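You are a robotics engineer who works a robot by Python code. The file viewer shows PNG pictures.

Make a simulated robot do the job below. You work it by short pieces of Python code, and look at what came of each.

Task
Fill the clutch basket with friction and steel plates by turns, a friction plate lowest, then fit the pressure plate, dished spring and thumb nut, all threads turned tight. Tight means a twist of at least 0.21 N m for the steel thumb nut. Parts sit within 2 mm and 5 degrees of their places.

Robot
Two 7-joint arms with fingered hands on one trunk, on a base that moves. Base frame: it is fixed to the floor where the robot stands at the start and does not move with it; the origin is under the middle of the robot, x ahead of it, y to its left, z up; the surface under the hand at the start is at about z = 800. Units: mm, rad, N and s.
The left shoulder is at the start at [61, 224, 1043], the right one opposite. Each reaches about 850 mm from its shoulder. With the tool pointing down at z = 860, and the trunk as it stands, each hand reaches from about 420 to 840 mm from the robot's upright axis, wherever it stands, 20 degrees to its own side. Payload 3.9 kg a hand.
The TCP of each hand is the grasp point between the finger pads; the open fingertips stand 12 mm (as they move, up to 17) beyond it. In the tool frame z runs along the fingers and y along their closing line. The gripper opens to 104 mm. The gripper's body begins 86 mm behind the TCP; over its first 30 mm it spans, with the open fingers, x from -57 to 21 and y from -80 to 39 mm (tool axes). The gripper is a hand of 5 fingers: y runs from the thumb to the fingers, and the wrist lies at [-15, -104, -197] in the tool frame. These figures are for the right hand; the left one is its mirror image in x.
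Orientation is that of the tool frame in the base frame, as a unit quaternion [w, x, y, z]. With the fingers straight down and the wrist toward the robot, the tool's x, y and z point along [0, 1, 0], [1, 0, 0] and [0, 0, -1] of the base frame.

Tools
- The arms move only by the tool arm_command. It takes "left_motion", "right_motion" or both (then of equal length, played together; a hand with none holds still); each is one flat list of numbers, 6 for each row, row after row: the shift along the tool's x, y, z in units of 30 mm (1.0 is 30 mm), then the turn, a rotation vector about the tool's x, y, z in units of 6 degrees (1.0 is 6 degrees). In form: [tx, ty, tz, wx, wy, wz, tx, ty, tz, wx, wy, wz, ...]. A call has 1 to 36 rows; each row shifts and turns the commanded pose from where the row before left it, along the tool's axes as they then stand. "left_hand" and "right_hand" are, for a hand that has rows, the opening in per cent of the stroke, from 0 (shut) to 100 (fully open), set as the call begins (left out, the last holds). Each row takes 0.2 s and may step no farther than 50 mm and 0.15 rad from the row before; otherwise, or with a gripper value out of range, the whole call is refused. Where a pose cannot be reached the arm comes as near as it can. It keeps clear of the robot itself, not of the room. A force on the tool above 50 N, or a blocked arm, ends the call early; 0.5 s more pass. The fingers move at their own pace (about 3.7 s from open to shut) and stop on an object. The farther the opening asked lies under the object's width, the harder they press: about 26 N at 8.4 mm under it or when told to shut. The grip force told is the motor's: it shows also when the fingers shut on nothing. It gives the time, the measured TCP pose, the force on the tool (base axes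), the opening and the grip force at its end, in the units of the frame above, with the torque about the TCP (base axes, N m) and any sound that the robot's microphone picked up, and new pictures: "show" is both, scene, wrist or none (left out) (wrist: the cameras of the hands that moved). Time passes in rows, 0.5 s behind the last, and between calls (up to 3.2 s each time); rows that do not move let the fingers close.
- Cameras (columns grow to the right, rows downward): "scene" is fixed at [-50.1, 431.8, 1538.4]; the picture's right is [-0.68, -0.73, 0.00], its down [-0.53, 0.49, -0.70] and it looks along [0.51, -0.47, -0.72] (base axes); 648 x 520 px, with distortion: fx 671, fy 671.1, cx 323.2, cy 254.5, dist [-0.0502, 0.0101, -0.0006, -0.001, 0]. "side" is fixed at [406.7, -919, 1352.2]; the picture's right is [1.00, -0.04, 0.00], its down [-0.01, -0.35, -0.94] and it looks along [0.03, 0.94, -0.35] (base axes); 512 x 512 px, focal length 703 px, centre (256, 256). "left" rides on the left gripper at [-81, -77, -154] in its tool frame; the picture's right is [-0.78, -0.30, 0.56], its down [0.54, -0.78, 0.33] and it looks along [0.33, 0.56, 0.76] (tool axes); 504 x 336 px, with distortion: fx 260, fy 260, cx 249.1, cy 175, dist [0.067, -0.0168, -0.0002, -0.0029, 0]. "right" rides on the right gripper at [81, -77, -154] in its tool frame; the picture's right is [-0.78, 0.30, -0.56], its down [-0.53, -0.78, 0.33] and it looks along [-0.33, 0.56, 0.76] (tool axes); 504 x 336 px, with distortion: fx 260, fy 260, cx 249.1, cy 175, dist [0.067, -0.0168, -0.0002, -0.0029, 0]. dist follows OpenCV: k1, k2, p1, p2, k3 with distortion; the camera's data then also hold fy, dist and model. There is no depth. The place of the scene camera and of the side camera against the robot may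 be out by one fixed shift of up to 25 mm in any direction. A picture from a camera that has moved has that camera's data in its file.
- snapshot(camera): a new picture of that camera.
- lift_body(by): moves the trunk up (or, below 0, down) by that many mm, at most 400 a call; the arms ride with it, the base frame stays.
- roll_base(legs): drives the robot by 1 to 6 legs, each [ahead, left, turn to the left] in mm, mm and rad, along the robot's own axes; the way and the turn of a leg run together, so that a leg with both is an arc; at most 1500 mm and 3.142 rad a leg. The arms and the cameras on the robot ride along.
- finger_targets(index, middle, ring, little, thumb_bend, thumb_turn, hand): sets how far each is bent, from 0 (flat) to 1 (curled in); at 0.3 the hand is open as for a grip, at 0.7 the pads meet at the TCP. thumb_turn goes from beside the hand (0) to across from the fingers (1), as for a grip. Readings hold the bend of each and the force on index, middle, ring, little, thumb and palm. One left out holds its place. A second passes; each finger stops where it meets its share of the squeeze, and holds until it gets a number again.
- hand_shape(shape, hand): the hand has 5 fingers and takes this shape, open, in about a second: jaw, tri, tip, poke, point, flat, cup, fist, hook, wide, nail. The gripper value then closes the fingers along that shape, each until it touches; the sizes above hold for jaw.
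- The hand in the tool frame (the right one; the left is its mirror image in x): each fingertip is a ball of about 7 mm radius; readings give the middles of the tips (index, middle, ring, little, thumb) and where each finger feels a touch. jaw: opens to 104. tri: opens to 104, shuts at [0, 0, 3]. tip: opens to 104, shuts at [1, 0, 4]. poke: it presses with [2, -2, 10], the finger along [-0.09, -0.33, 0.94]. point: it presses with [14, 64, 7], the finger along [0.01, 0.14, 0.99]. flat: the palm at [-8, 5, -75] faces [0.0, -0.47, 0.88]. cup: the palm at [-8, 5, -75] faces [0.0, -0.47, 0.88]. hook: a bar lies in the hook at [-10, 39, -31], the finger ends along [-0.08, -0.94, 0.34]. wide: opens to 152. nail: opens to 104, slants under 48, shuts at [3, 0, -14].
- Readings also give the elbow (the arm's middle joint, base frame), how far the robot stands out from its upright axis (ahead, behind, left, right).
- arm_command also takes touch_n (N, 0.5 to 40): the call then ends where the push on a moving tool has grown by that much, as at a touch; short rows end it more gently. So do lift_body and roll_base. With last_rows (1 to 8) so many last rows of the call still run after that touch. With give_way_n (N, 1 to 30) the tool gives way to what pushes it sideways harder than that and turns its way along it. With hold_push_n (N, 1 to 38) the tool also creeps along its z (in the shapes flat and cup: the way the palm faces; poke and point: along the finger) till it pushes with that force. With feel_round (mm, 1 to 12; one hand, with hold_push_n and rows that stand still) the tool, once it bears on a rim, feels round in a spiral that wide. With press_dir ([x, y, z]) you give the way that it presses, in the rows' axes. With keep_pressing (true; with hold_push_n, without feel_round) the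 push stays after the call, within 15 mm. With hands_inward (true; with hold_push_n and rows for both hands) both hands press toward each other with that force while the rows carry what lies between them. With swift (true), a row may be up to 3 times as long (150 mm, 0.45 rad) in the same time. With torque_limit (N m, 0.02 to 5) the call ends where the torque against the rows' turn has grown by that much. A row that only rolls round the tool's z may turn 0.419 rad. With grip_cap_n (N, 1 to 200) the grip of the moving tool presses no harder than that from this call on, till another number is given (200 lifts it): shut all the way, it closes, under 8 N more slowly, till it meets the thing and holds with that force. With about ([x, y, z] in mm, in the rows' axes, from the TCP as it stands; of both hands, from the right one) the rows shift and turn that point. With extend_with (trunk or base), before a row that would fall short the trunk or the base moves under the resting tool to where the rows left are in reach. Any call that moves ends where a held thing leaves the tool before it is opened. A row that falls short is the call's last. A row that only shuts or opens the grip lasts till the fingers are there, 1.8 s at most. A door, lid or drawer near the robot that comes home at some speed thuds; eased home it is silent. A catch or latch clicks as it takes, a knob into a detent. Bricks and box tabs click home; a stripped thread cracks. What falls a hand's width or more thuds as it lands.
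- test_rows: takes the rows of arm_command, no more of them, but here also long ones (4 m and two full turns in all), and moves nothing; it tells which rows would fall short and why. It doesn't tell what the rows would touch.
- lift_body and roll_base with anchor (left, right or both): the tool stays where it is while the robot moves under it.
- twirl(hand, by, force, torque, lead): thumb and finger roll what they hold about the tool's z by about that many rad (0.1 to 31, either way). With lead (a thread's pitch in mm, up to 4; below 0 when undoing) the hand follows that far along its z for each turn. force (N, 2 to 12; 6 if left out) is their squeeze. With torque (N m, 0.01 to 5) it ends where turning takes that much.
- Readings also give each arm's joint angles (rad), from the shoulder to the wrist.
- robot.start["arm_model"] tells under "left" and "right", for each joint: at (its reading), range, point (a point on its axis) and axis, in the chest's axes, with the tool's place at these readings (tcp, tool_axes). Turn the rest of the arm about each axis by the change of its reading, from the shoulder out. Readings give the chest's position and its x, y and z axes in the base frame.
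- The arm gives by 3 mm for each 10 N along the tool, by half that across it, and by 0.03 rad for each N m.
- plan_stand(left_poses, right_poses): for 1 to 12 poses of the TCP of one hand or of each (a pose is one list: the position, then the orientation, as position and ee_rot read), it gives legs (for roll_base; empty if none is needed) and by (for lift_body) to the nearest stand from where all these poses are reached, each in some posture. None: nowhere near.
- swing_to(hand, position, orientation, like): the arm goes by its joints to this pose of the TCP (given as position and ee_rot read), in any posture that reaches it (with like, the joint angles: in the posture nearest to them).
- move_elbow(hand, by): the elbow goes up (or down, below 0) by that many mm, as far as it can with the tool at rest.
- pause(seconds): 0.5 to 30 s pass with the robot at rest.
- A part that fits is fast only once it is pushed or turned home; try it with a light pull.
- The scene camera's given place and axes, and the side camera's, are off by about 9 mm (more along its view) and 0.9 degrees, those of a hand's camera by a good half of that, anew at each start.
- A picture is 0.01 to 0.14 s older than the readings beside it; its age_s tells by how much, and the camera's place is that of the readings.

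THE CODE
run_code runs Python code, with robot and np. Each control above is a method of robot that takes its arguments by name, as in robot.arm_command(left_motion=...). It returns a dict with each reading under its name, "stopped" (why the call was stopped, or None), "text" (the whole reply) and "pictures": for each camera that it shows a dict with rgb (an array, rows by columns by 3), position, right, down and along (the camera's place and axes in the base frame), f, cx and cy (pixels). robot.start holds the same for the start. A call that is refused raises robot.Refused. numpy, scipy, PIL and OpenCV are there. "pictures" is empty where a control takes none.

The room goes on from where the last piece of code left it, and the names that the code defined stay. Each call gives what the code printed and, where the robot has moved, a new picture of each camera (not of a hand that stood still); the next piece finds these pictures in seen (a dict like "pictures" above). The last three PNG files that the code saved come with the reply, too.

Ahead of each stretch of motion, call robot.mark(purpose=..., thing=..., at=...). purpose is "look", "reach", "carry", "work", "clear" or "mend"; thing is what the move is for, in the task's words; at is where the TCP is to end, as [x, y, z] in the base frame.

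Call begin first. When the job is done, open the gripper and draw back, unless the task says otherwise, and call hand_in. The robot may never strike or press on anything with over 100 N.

Request:
begin()

```text
The code runs in /workdir/runs/start0.
clock: 0.0
left_position: [447.6, 317.0, 1062.1]
left_ee_rot: [0.0, 0.706, 0.708, 0.0]
left_wrist_force: [0.9, -0.5, -0.4]
left_ft_torque: [-0.02, -0.02, -0.01]
left_gripper_width: 103.8
left_finger_force: 0.0
left_shape: jaw
left_bend: [0.3, 0.3, 0.3, 0.3, 0.3, 0.97]
left_finger forces: [0.1, 0.0, 0.0, 0.0, 0.1, 0.0]
left_fingertips: [[-6.0, 57.6, 2.3], [11.3, 58.4, 4.3], [28.4, 59.8, -0.1], [43.0, 56.7, -18.5], [0.0, -59.3, 2.3]]
left_joint angles: [1.602, 1.011, -0.52, 2.037, 1.335, -2.033, 0.754]
left_elbow: [245.1, 494.3, 1033.4]
right_position: [504.5, -16.0, 1059.0]
right_ee_rot: [0.0, 0.707, 0.707, -0.001]
right_wrist_force: [0.3, 0.1, 0.3]
right_ft_torque: [0.0, -0.02, 0.02]
right_gripper_width: 103.5
right_finger_force: 0.0
right_shape: jaw
right_bend: [0.3, 0.3, 0.3, 0.3, 0.3, 0.97]
right_finger forces: [0.0, 0.0, 0.1, 0.0, 0.0, 0.0]
right_fingertips: [[6.3, 58.6, 2.6], [-10.9, 58.8, 3.6], [-28.1, 58.9, 0.0], [-42.8, 57.3, -19.2], [0.8, -58.7, 1.6]]
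right_joint angles: [2.021, 0.342, -1.192, 1.754, -1.89, 1.859, -1.841]
right_elbow: [362.6, -316.7, 1134.8]
trunk travel left (down, up): [-168.0, 223.0]
robot x, y, heading: [3.2, 1.2, -0.001]
stands out: [580.0, 423.0, 583.0, 375.0]
chest position: [30.4, 8.8, 1050.1]
chest axes: [[0.9829, -0.0014, -0.184], [0.0001, 1.0, -0.0071], [0.184, 0.007, 0.9829]]
at 0 s; pictures: scene, right, left, side
```

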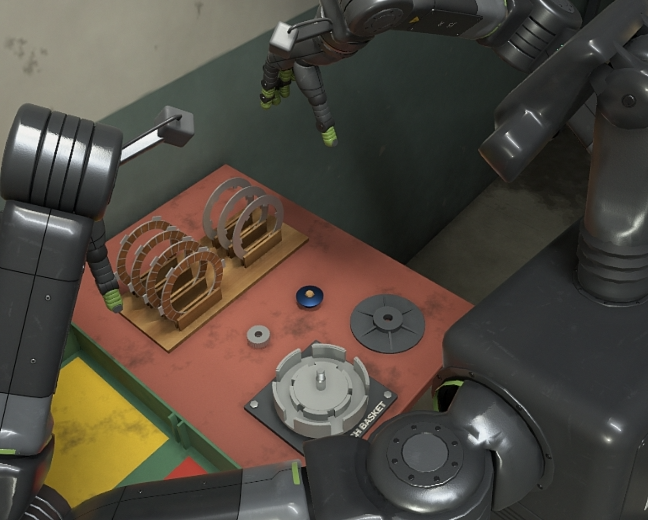

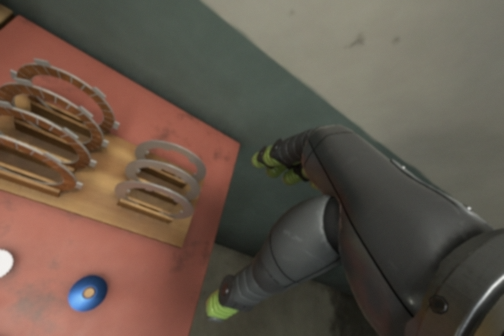

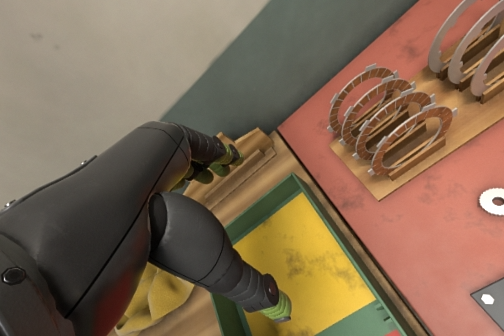

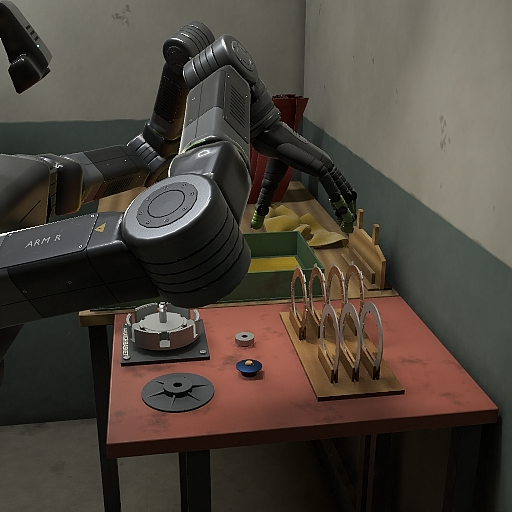

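```python
import numpy as np, cv2
from PIL import Image
S=robot.start
print(S.keys())
for k,v in S['pictures'].items():
    print(k,{a:(b if a!='rgb' else b.shape) for a,b in v.items()})
print(S['arm_model'])
def crop(p,box,sc,name):
    im=Image.fromarray(p['rgb'] if isinstance(p,dict) else p).crop(box)
    im=im.resize((int(im.width*sc),int(im.height*sc)),Image.BICUBIC); im.save(name)
P=S['pictures']
crop(P['scene'],(230,270,440,460),5,'a.png')
crop(P['scene'],(100,160,320,360),5,'b.png')
crop(P['side'],(100,250,420,430),4,'c.png')
```

```text
dict_keys(['stopped', 'text', 'clock', 'left_position', 'left_ee_rot', 'left_wrist_force', 'left_ft_torque', 'left_gripper_width', 'left_finger_force', 'left_shape', 'left_bend', 'left_finger forces', 'left_fingertips', 'left_joint angles', 'left_elbow', 'right_position', 'right_ee_rot', 'right_wrist_force', 'right_ft_torque', 'right_gripper_width', 'right_finger_force', 'right_shape', 'right_bend', 'right_finger forces', 'right_fingertips', 'right_joint angles', 'right_elbow', 'trunk travel left (down, up)', 'robot x, y, heading', 'stands out', 'chest position', 'chest axes', 'pictures', 'arm_model'])
scene {'position': array([ -50.1,  431.8, 1538.4]), 'right': array([-0.6794, -0.7338,  0.    ]), 'down': array([-0.526 ,  0.487 , -0.6973]), 'along': array([ 0.5116, -0.4737, -0.7168]), 'f': 671.0, 'cx': 323.2, 'cy': 254.5, 'fy': 671.1, 'dist': array([-0.0502,  0.0101, -0.0006, -0.001 ,  0.    ]), 'model': 'radial', 'age_s': 0.129, 'rgb': (520, 648, 3)}
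right {'position': array([ 427.2,   65.2, 1212.2]), 'right': array([ 0.2959, -0.7754,  0.5578]), 'down': array([-0.7767, -0.5352, -0.332 ]), 'along': array([ 0.556 , -0.3351, -0.7607]), 'f': 260.0, 'cx': 249.1, 'cy': 175.0, 'fy': 260.0, 'dist': array([ 0.067 , -0.0168, -0.0002, -0.0029,  0.    ]), 'model': 'radial', 'age_s': 0.12, 'rgb': (336, 504, 3)}
left {'position': array([ 371.7,  234.8, 1217.6]), 'right': array([-0.2941, -0.7763, -0.5575]), 'down': array([-0.7787,  0.5329, -0.3311]), 'along': array([ 0.5542,  0.3368, -0.7612]), 'f': 260.0, 'cx': 249.1, 'cy': 175.0, 'fy': 260.0, 'dist': array([ 0.067 , -0.0168, -0.0002, -0.0029,  0.    ]), 'model': 'radial', 'age_s': 0.128, 'rgb': (336, 504, 3)}
side {'position': array([ 406.7, -919. , 1352.2]), 'right': array([ 0.9993, -0.0364,  0.    ]), 'down': array([-0.0128, -0.3519, -0.936 ]), 'along': array([ 0.034 ,  0.9353, -0.3521]), 'f': 703.4, 'cx': 256.0, 'cy': 256.0, 'age_s': 0.127, 'rgb': (512, 512, 3)}
{'left': {'at': [1.60239, 1.01002, -0.52063, 2.03732, 1.33588, -2.03348, 0.75328], 'range': [[-1.15192, 2.96706], [-0.40143, 2.56563], [-2.56563, 2.56563], [0.03491, 2.51327], [-2.86234, 2.86234], [-2.00713, 2.00713], [-3.00197, 3.00197]], 'point': [[32.0, 146.1, 0.1], [31.9, 215.6, 0.6], [84.0, 298.9, 3.2], [213.4, 487.8, 26.9], [236.7, 440.3, 110.3], [258.9, 312.3, 269.8], [299.7, 313.0, 233.0]], 'axis': [[0.0013, -1.0, -0.007], [-0.039, -0.007, 0.9992], [-0.5303, -0.8474, -0.0267], [0.7541, -0.4571, -0.4716], [-0.1075, 0.6224, -0.7753], [-0.4545, -0.7243, -0.5185], [-0.7432, -0.0124, 0.6689]], 'slides': [False, False, False, False, False, False, False], 'tcp': [399.1, 300.3, 95.9], 'tool_axes': [[-0.0042, 0.9999, 0.0138], [0.9816, 0.0015, 0.191], [0.191, 0.0144, -0.9815]]}, 'right': {'at': [2.02144, 0.34139, -1.19223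, 1.75318, -1.89054, 1.85878, -1.84202], 'range': [[-1.15192, 2.96706], [-0.40143, 2.56563], [-2.56563, 2.56563], [0.03491, 2.51327], [-2.86234, 2.86234], [-2.00713, 2.00713], [-3.00197, 3.00197]], 'point': [[32.4, -160.9, -2.1], [32.5, -230.4, -2.6], [115.6, -263.5, 38.2], [311.8, -323.2, 142.7], [324.9, -237.8, 190.5], [316.4, -48.8, 271.2], [357.3, -48.3, 234.4]], 'axis': [[0.0013, -1.0, -0.007], [0.4423, 0.0068, -0.8968], [0.8456, -0.3365, 0.4144], [-0.5215, -0.3544, 0.7762], [-0.041, 0.919, 0.3921], [-0.6451, 0.2753, -0.7128], [0.7432, 0.0096, -0.669]], 'slides': [False, False, False, False, False, False, False], 'tcp': [456.6, -31.4, 97.7], 'tool_axes': [[-0.002, 0.9999, 0.0121], [0.9816, -0.0004, 0.1909], [0.1909, 0.0123, -0.9815]]}}
at 0 s; pictures: a.png, b.png, c.png
```

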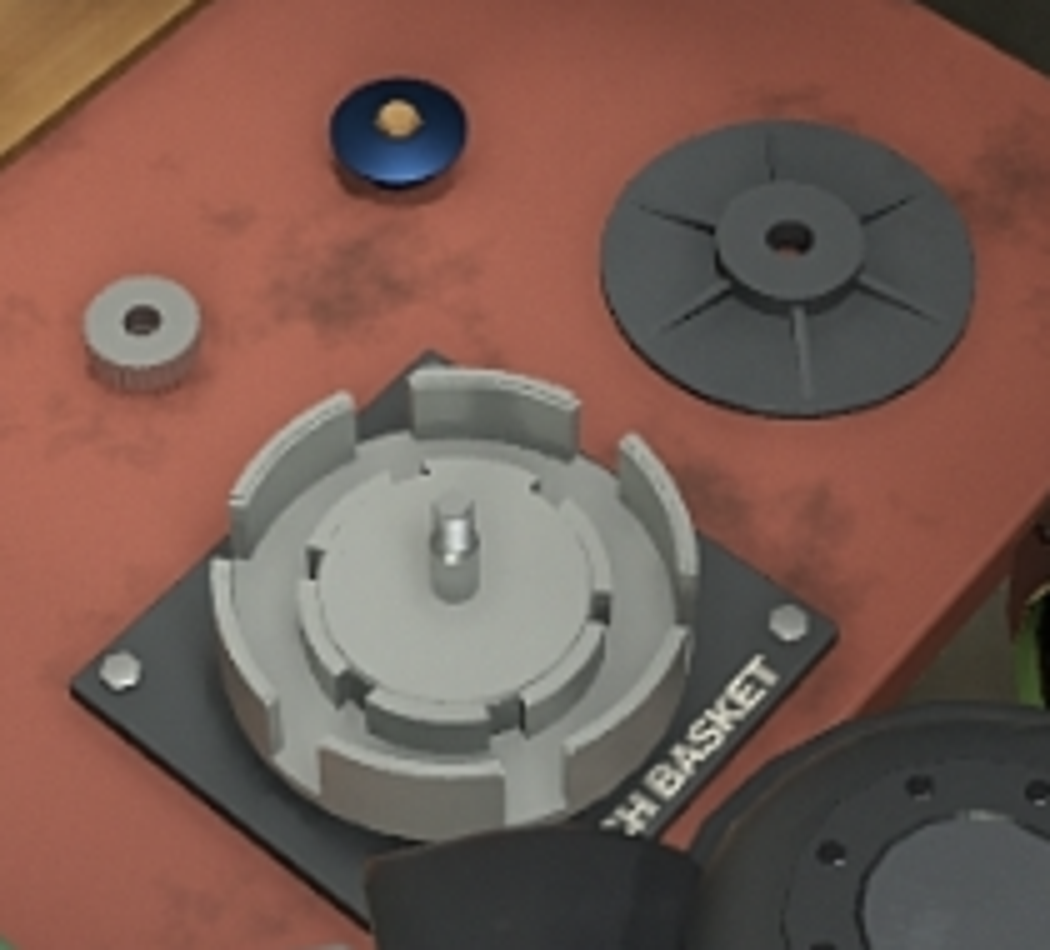

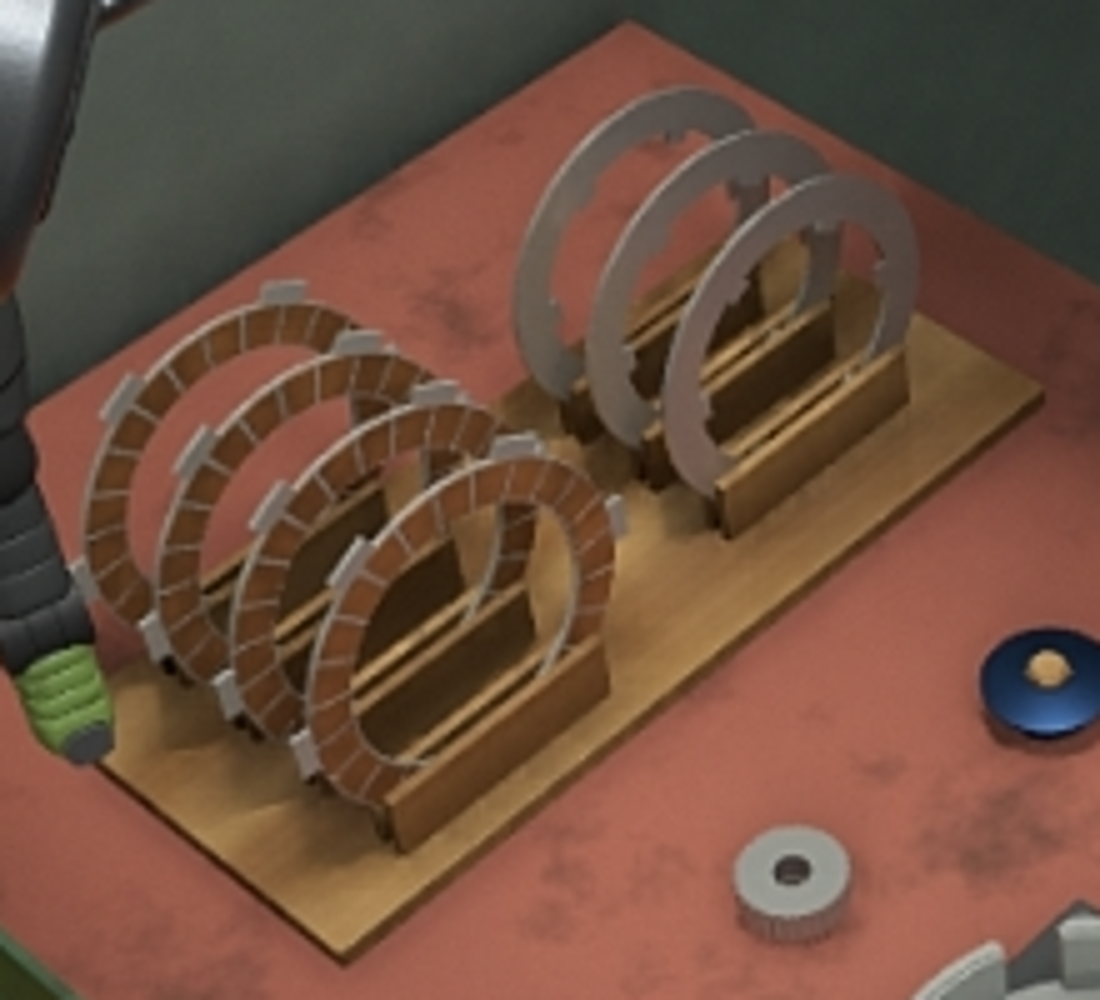

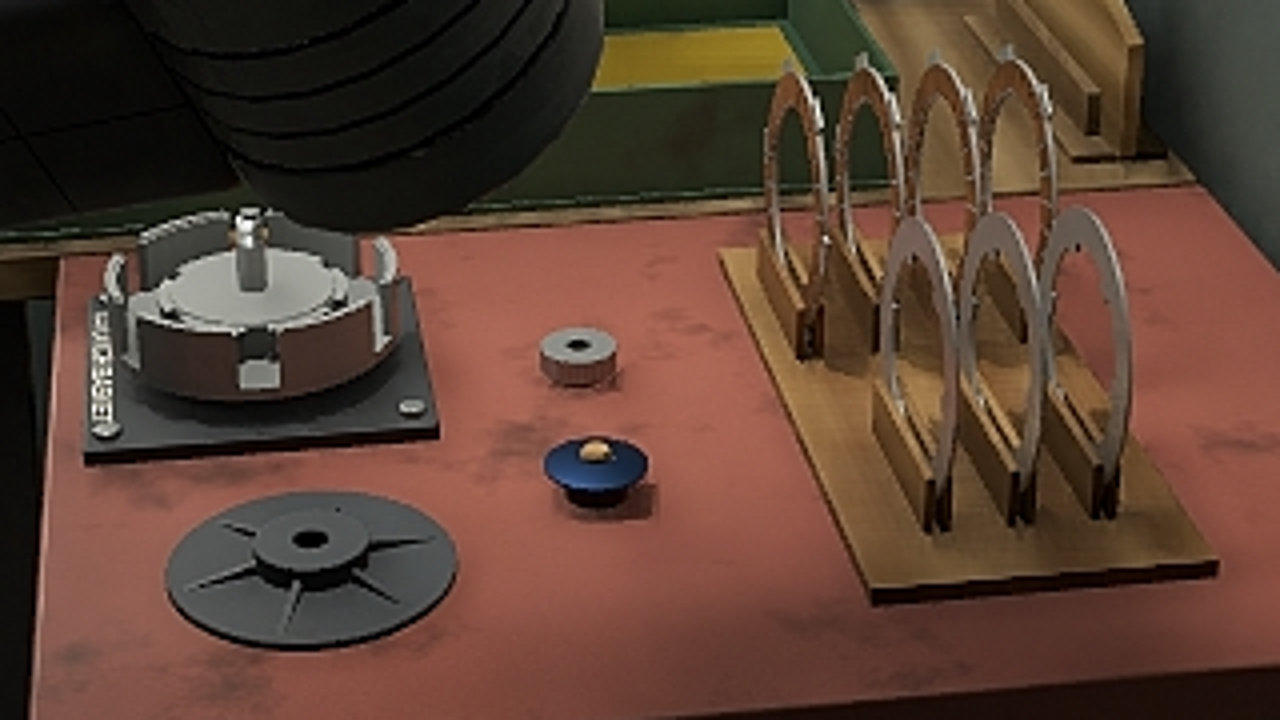

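```python
from scipy.spatial.transform import Rotation as Rot
from scipy.optimize import least_squares
np.set_printoptions(precision=2,suppress=True,linewidth=160)
def K(p): return np.array([[p['f'],0,p['cx']],[0,p.get('fy',p['f']),p['cy']],[0,0,1.]])
def D(p): return np.array(p.get('dist',np.zeros(5)),float)
def RC(p): return np.array([p['right'],p['down'],p['along']],float)
def ray(p,uv):
    x=cv2.undistortPointsIter(np.array([[uv]],float),K(p),D(p),None,None,(3,50,1e-9))[0,0]
    d=RC(p).T@np.array([x[0],x[1],1]); return np.array(p['position'],float),d/np.linalg.norm(d)
def proj(p,X):
    X=np.atleast_2d(np.array(X,float)); c=(X-p['position'])@RC(p).T
    x=c[:,0]/c[:,2]; y=c[:,1]/c[:,2]; k1,k2,p1,p2,k3=D(p); r=x*x+y*y
    g=1+k1*r+k2*r*r+k3*r**3
    xd=x*g+2*p1*x*y+p2*(r+2*x*x); yd=y*g+p1*(r+2*y*y)+2*p2*x*y
    return np.c_[p['f']*xd+p['cx'],p.get('fy',p['f'])*yd+p['cy']]
def onz(p,uv,z):
    o,d=ray(p,uv); return o+d*(z-o[2])/d[2]
def tri(*obs):
    A=np.zeros((3,3));b=np.zeros(3);rs=[]
    for p,uv in obs:
        o,d=ray(p,uv);M=np.eye(3)-np.outer(d,d);A+=M;b+=M@o;rs.append((o,M))
    X=np.linalg.solve(A,b); return X,[round(float(np.linalg.norm(M@(X-o))),1) for o,M in rs]
sa=lambda x,y:(230+x/5-.5,270+y/5-.5)
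sb=lambda x,y:(100+x/5-.5,160+y/5-.5)
sc=lambda x,y:(100+x/4-.5,250+y/4-.5)
pts={'nut':(sa(142,319),sc(578,344)),'springpeg':(sa(397,114),sc(596,447)),'pp':(sa(789,237),sc(311,539)),'stud':(sa(453,505),sc(249,212)),
'rack near L':(sb(343,953),sc(719,251)),'rack near R':(sb(1044,388),sc(872,592)),'base near R':(sa(838,627),sc(84,453)),'base far R':(sa(431,350),sc(438,428)),'base far L':(sa(70,684),sc(411,278)),
'table far R':((226,164),(498,408))}
for k,(a,b) in pts.items(): print(k,*tri((P['scene'],a),(P['side'],b)))
crop(P['right'],(0,30,250,336),4,'a.png')
crop(P['left'],(300,0,504,336),4,'b.png')
```

```text
nut [420.62 120.85 818.16] [4.8, 4.8]
springpeg [425.21  24.48 823.47] [5.1, 5.1]
pp [321.   -27.49 817.77] [4.2, 4.2]
stud [288.12 127.75 877.86] [3.8, 3.8]
rack near L [485.72 223.46 810.49] [5.2, 5.2]
rack near R [520.67 -59.45 809.31] [5.7, 5.7]
base near R [228.07  51.3  811.52] [3.5, 3.5]
base far R [364.17  66.87 810.16] [4.5, 4.5]
base far L [348.69 202.87 810.32] [4.7, 4.7]
table far R [770.58 -84.95 799.58] [8.5, 8.5]
at 0 s; pictures: a.png, b.png
```

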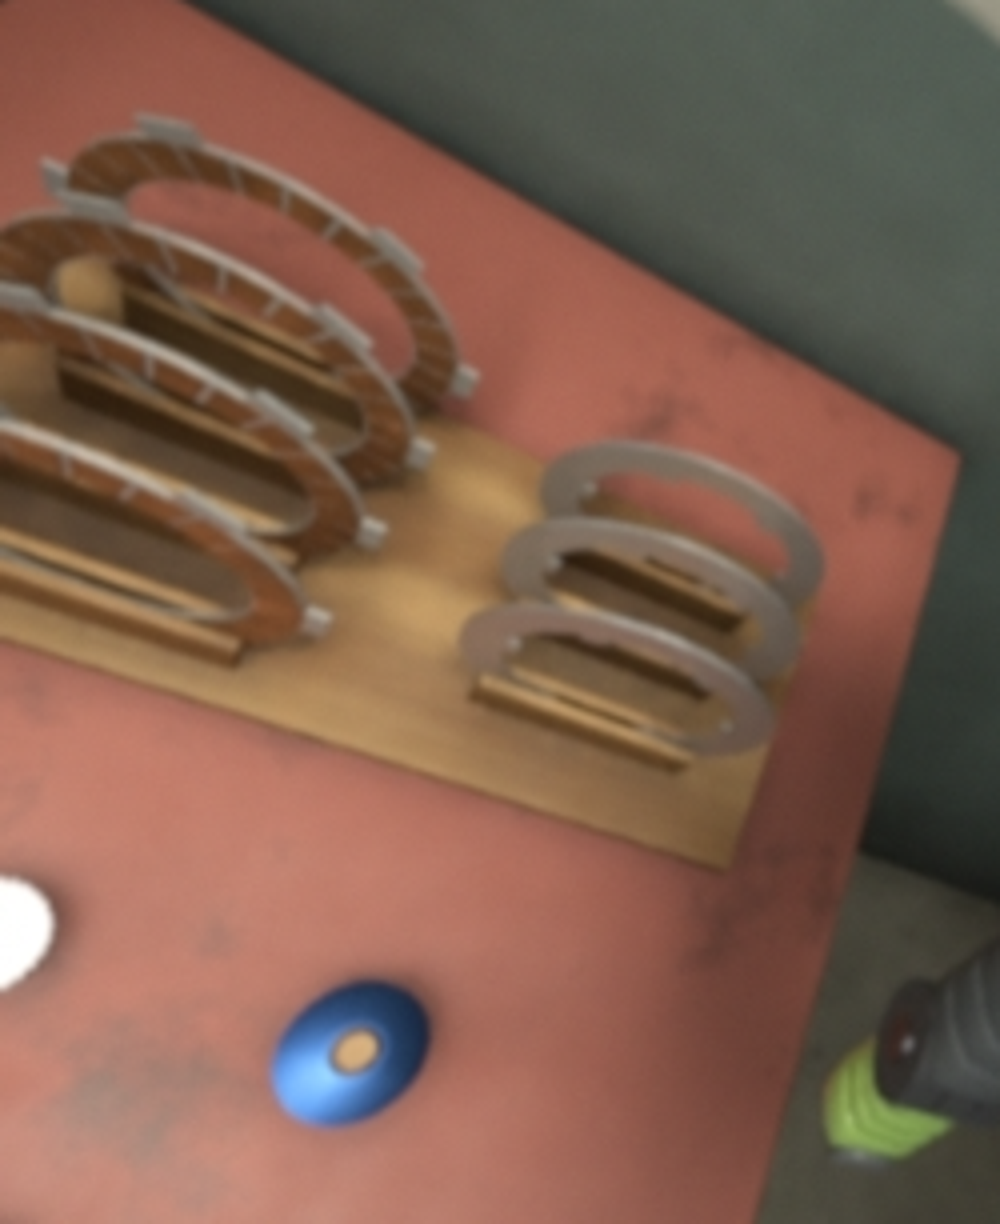

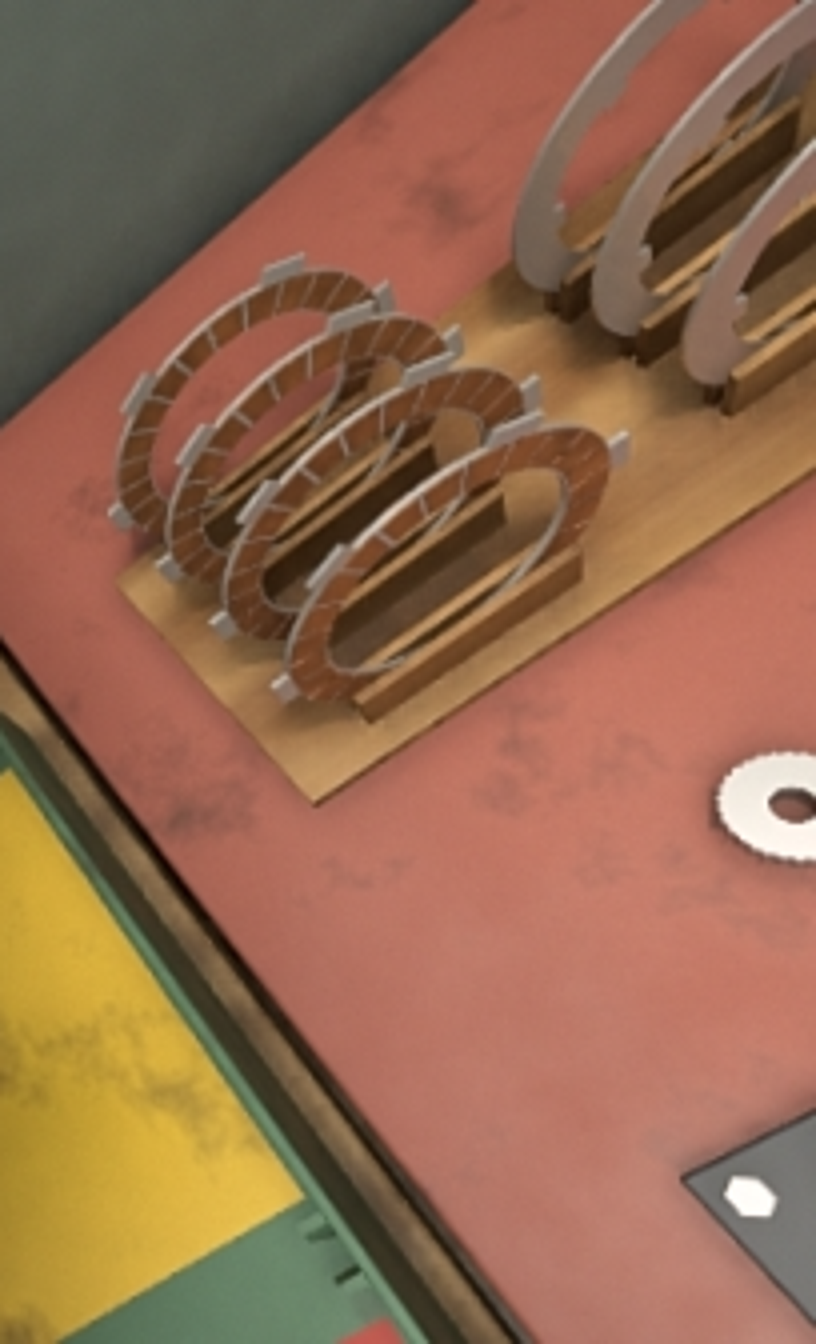

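```python
import time
def snap(cam,n=6):
    acc=None
    for i in range(n):
        r=robot.snapshot(camera=cam); p=r['pictures'][cam]
        acc=p['rgb'].astype(float) if acc is None else acc+p['rgb']
    q=dict(p); q['f32']=(acc/n).astype(np.float32); q['rgb']=np.clip(acc/n+.5,0,255).astype(np.uint8); q['name']=cam
    return q
t=time.time()
P0={c:snap(c,8) for c in ['scene','side','left','right']}
print(time.time()-t)
r=robot.snapshot(camera='scene'); print(r['text'])
crop(P0['scene'],(260,330,380,445),9,'a.png')
crop(P0['side'],(115,290,220,375),10,'b.png')
crop(P0['scene'],(190,165,300,280),9,'c.png')
import os; print(os.cpu_count())
```

```text
11.413798332214355
taken
2
at 0 s; pictures: a.png, b.png, c.png
```

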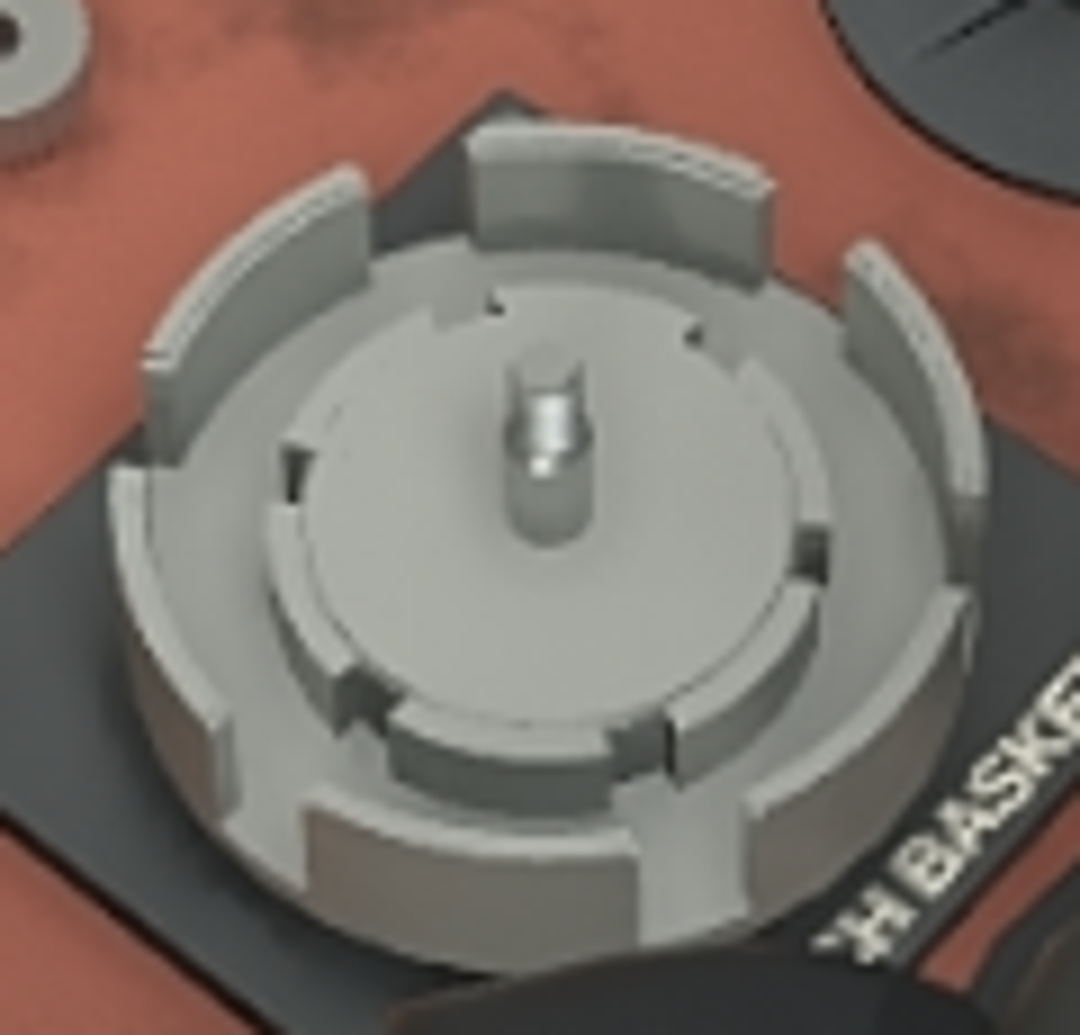

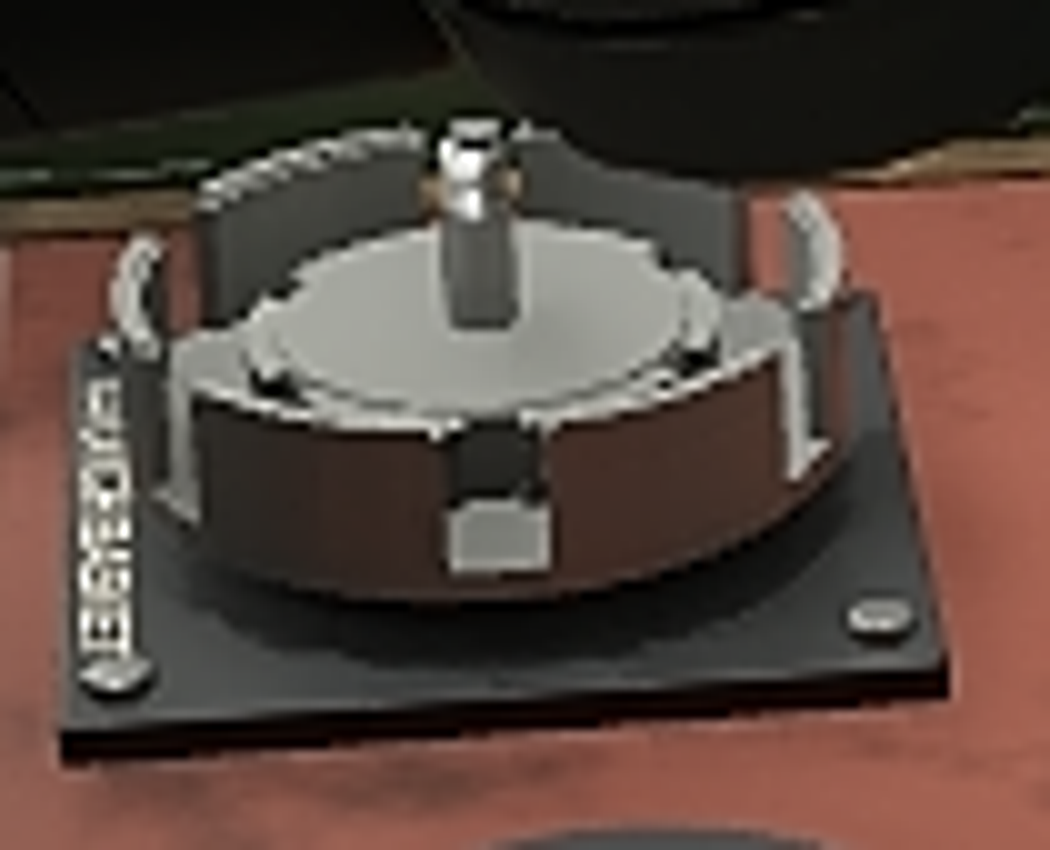

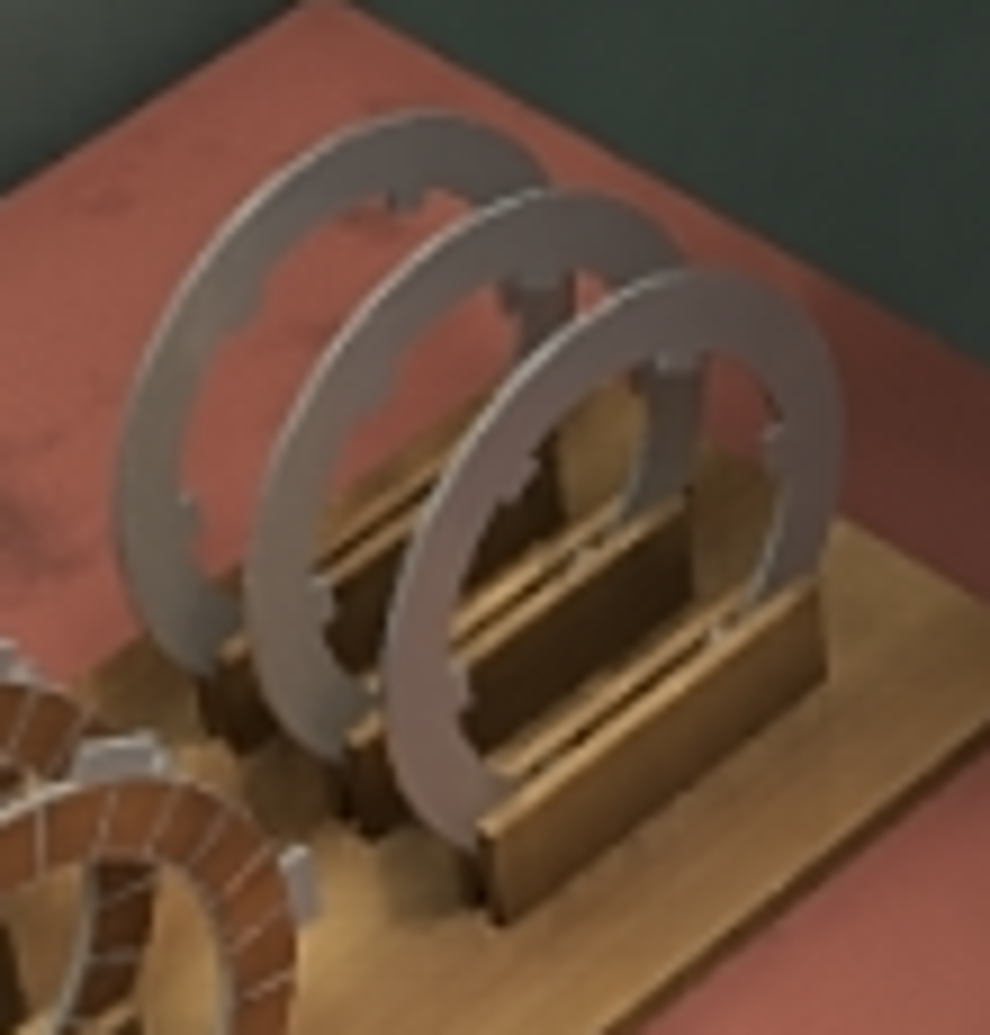

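```python
crop(P0['scene'],(105,205,235,360),7,'a.png')
crop(P0['left'],(320,55,470,210),7,'b.png')
crop(P0['right'],(0,50,130,210),7,'c.png')
```

```text
at 0 s; pictures: a.png, b.png, c.png
```

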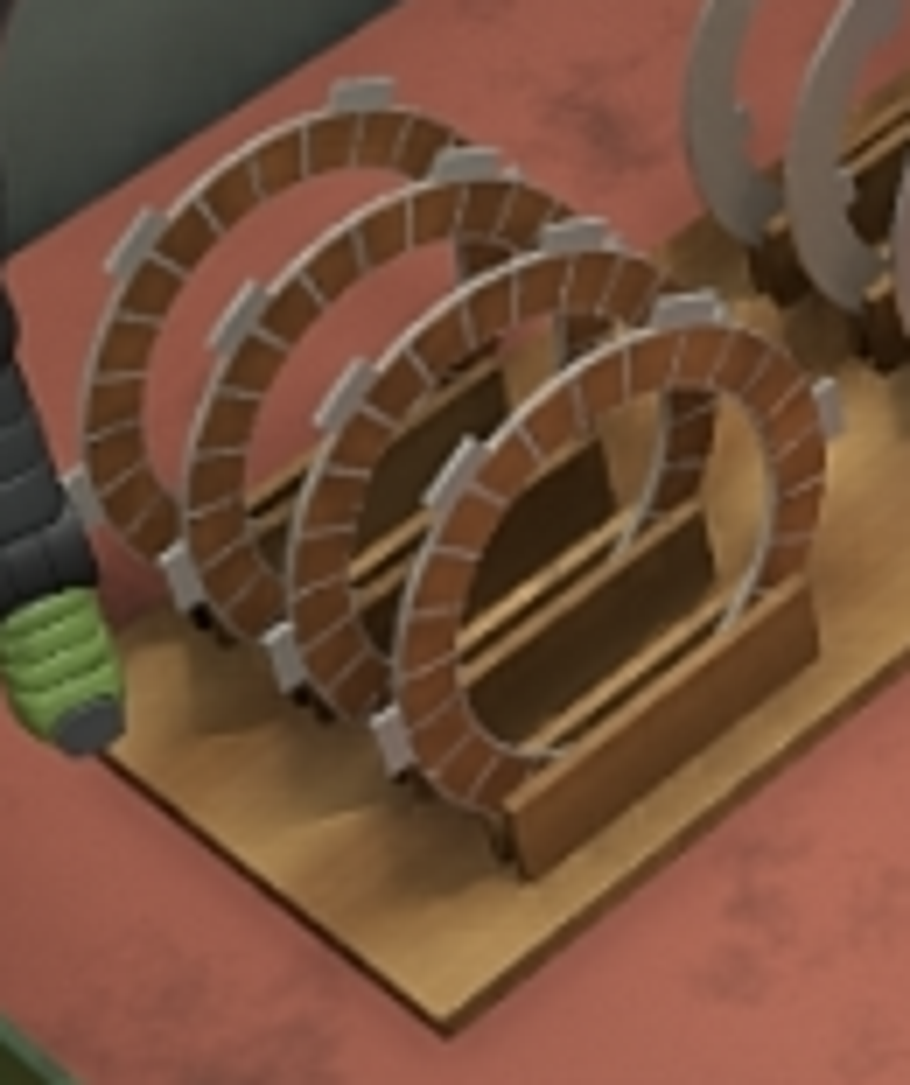

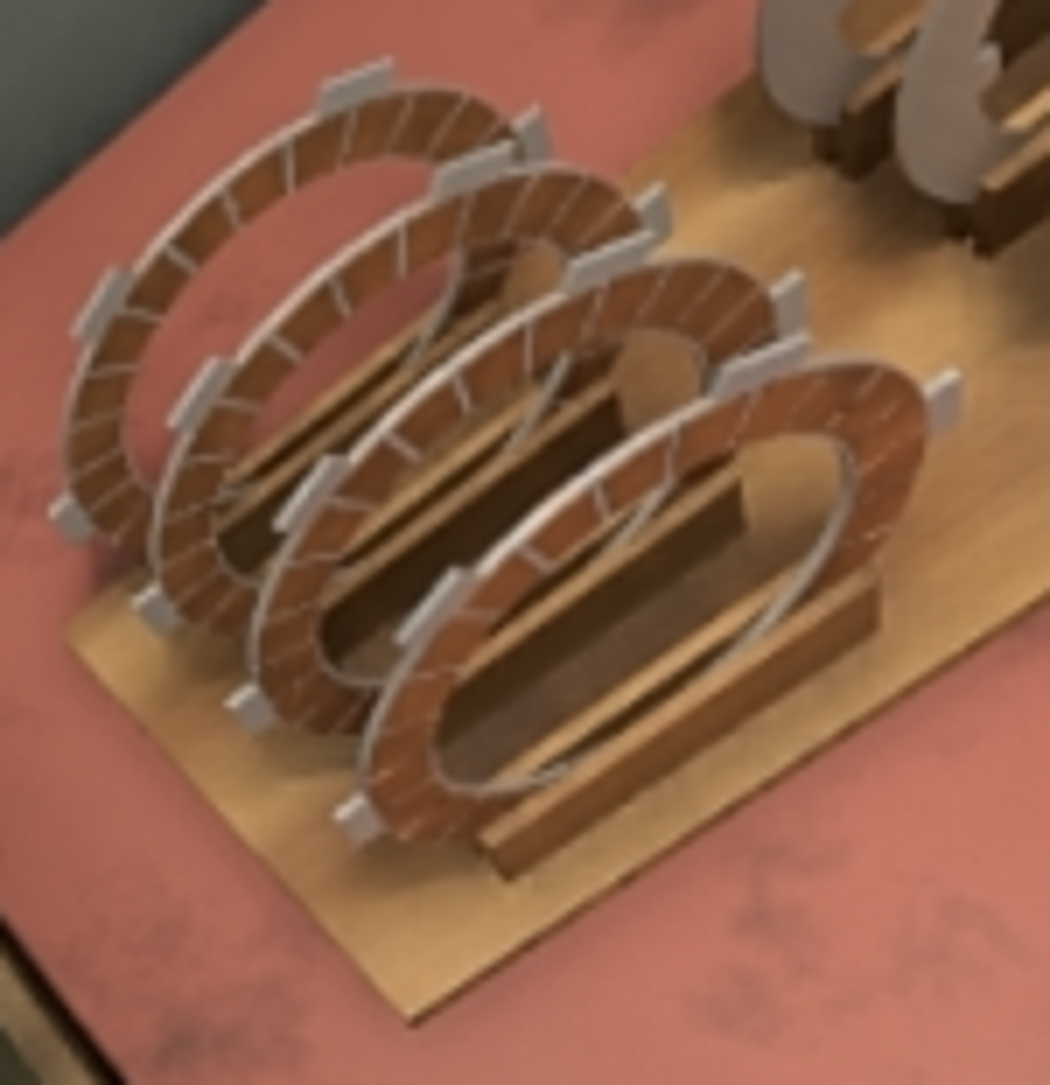

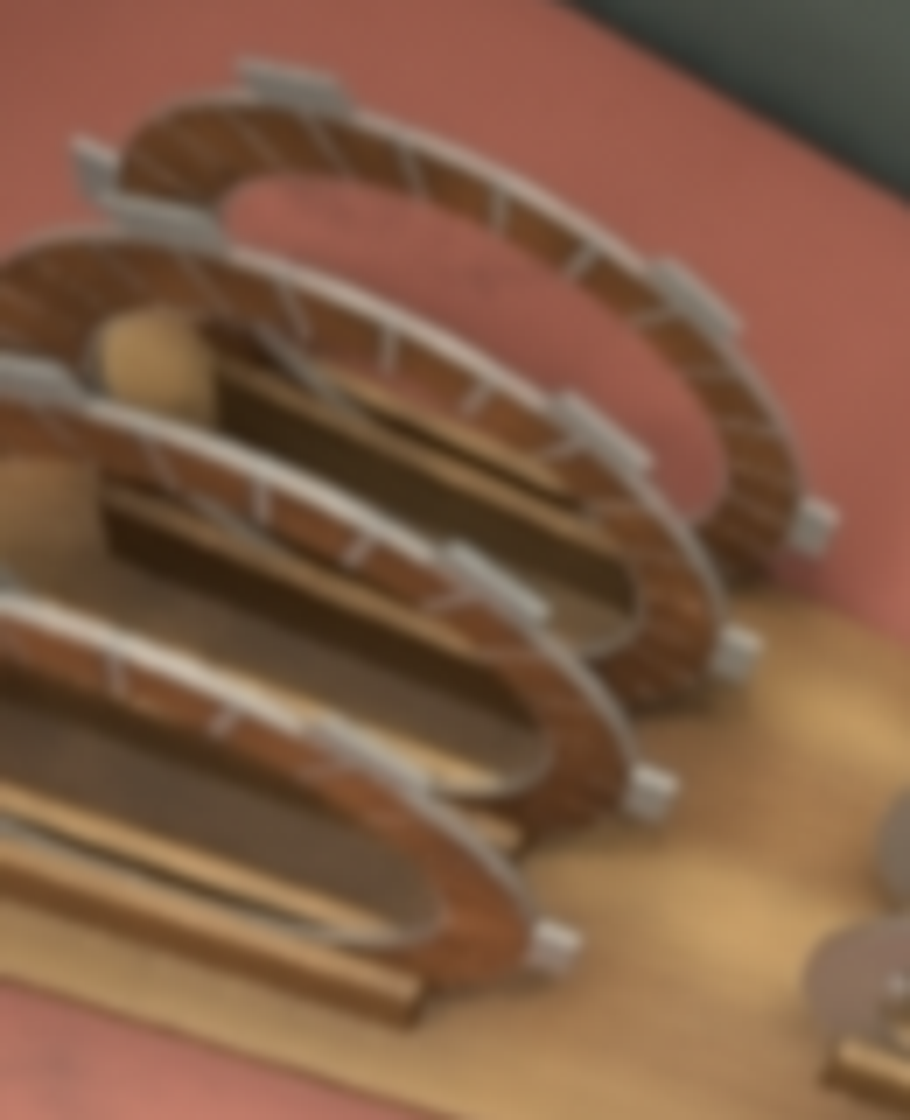

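```python
crop(P0['side'],(270,255,415,410),7,'a.png')
crop(P0['right'],(100,125,250,255),7,'b.png')
crop(P0['left'],(400,0,504,110),9,'c.png')
```

```text
at 0 s; pictures: a.png, b.png, c.png
```

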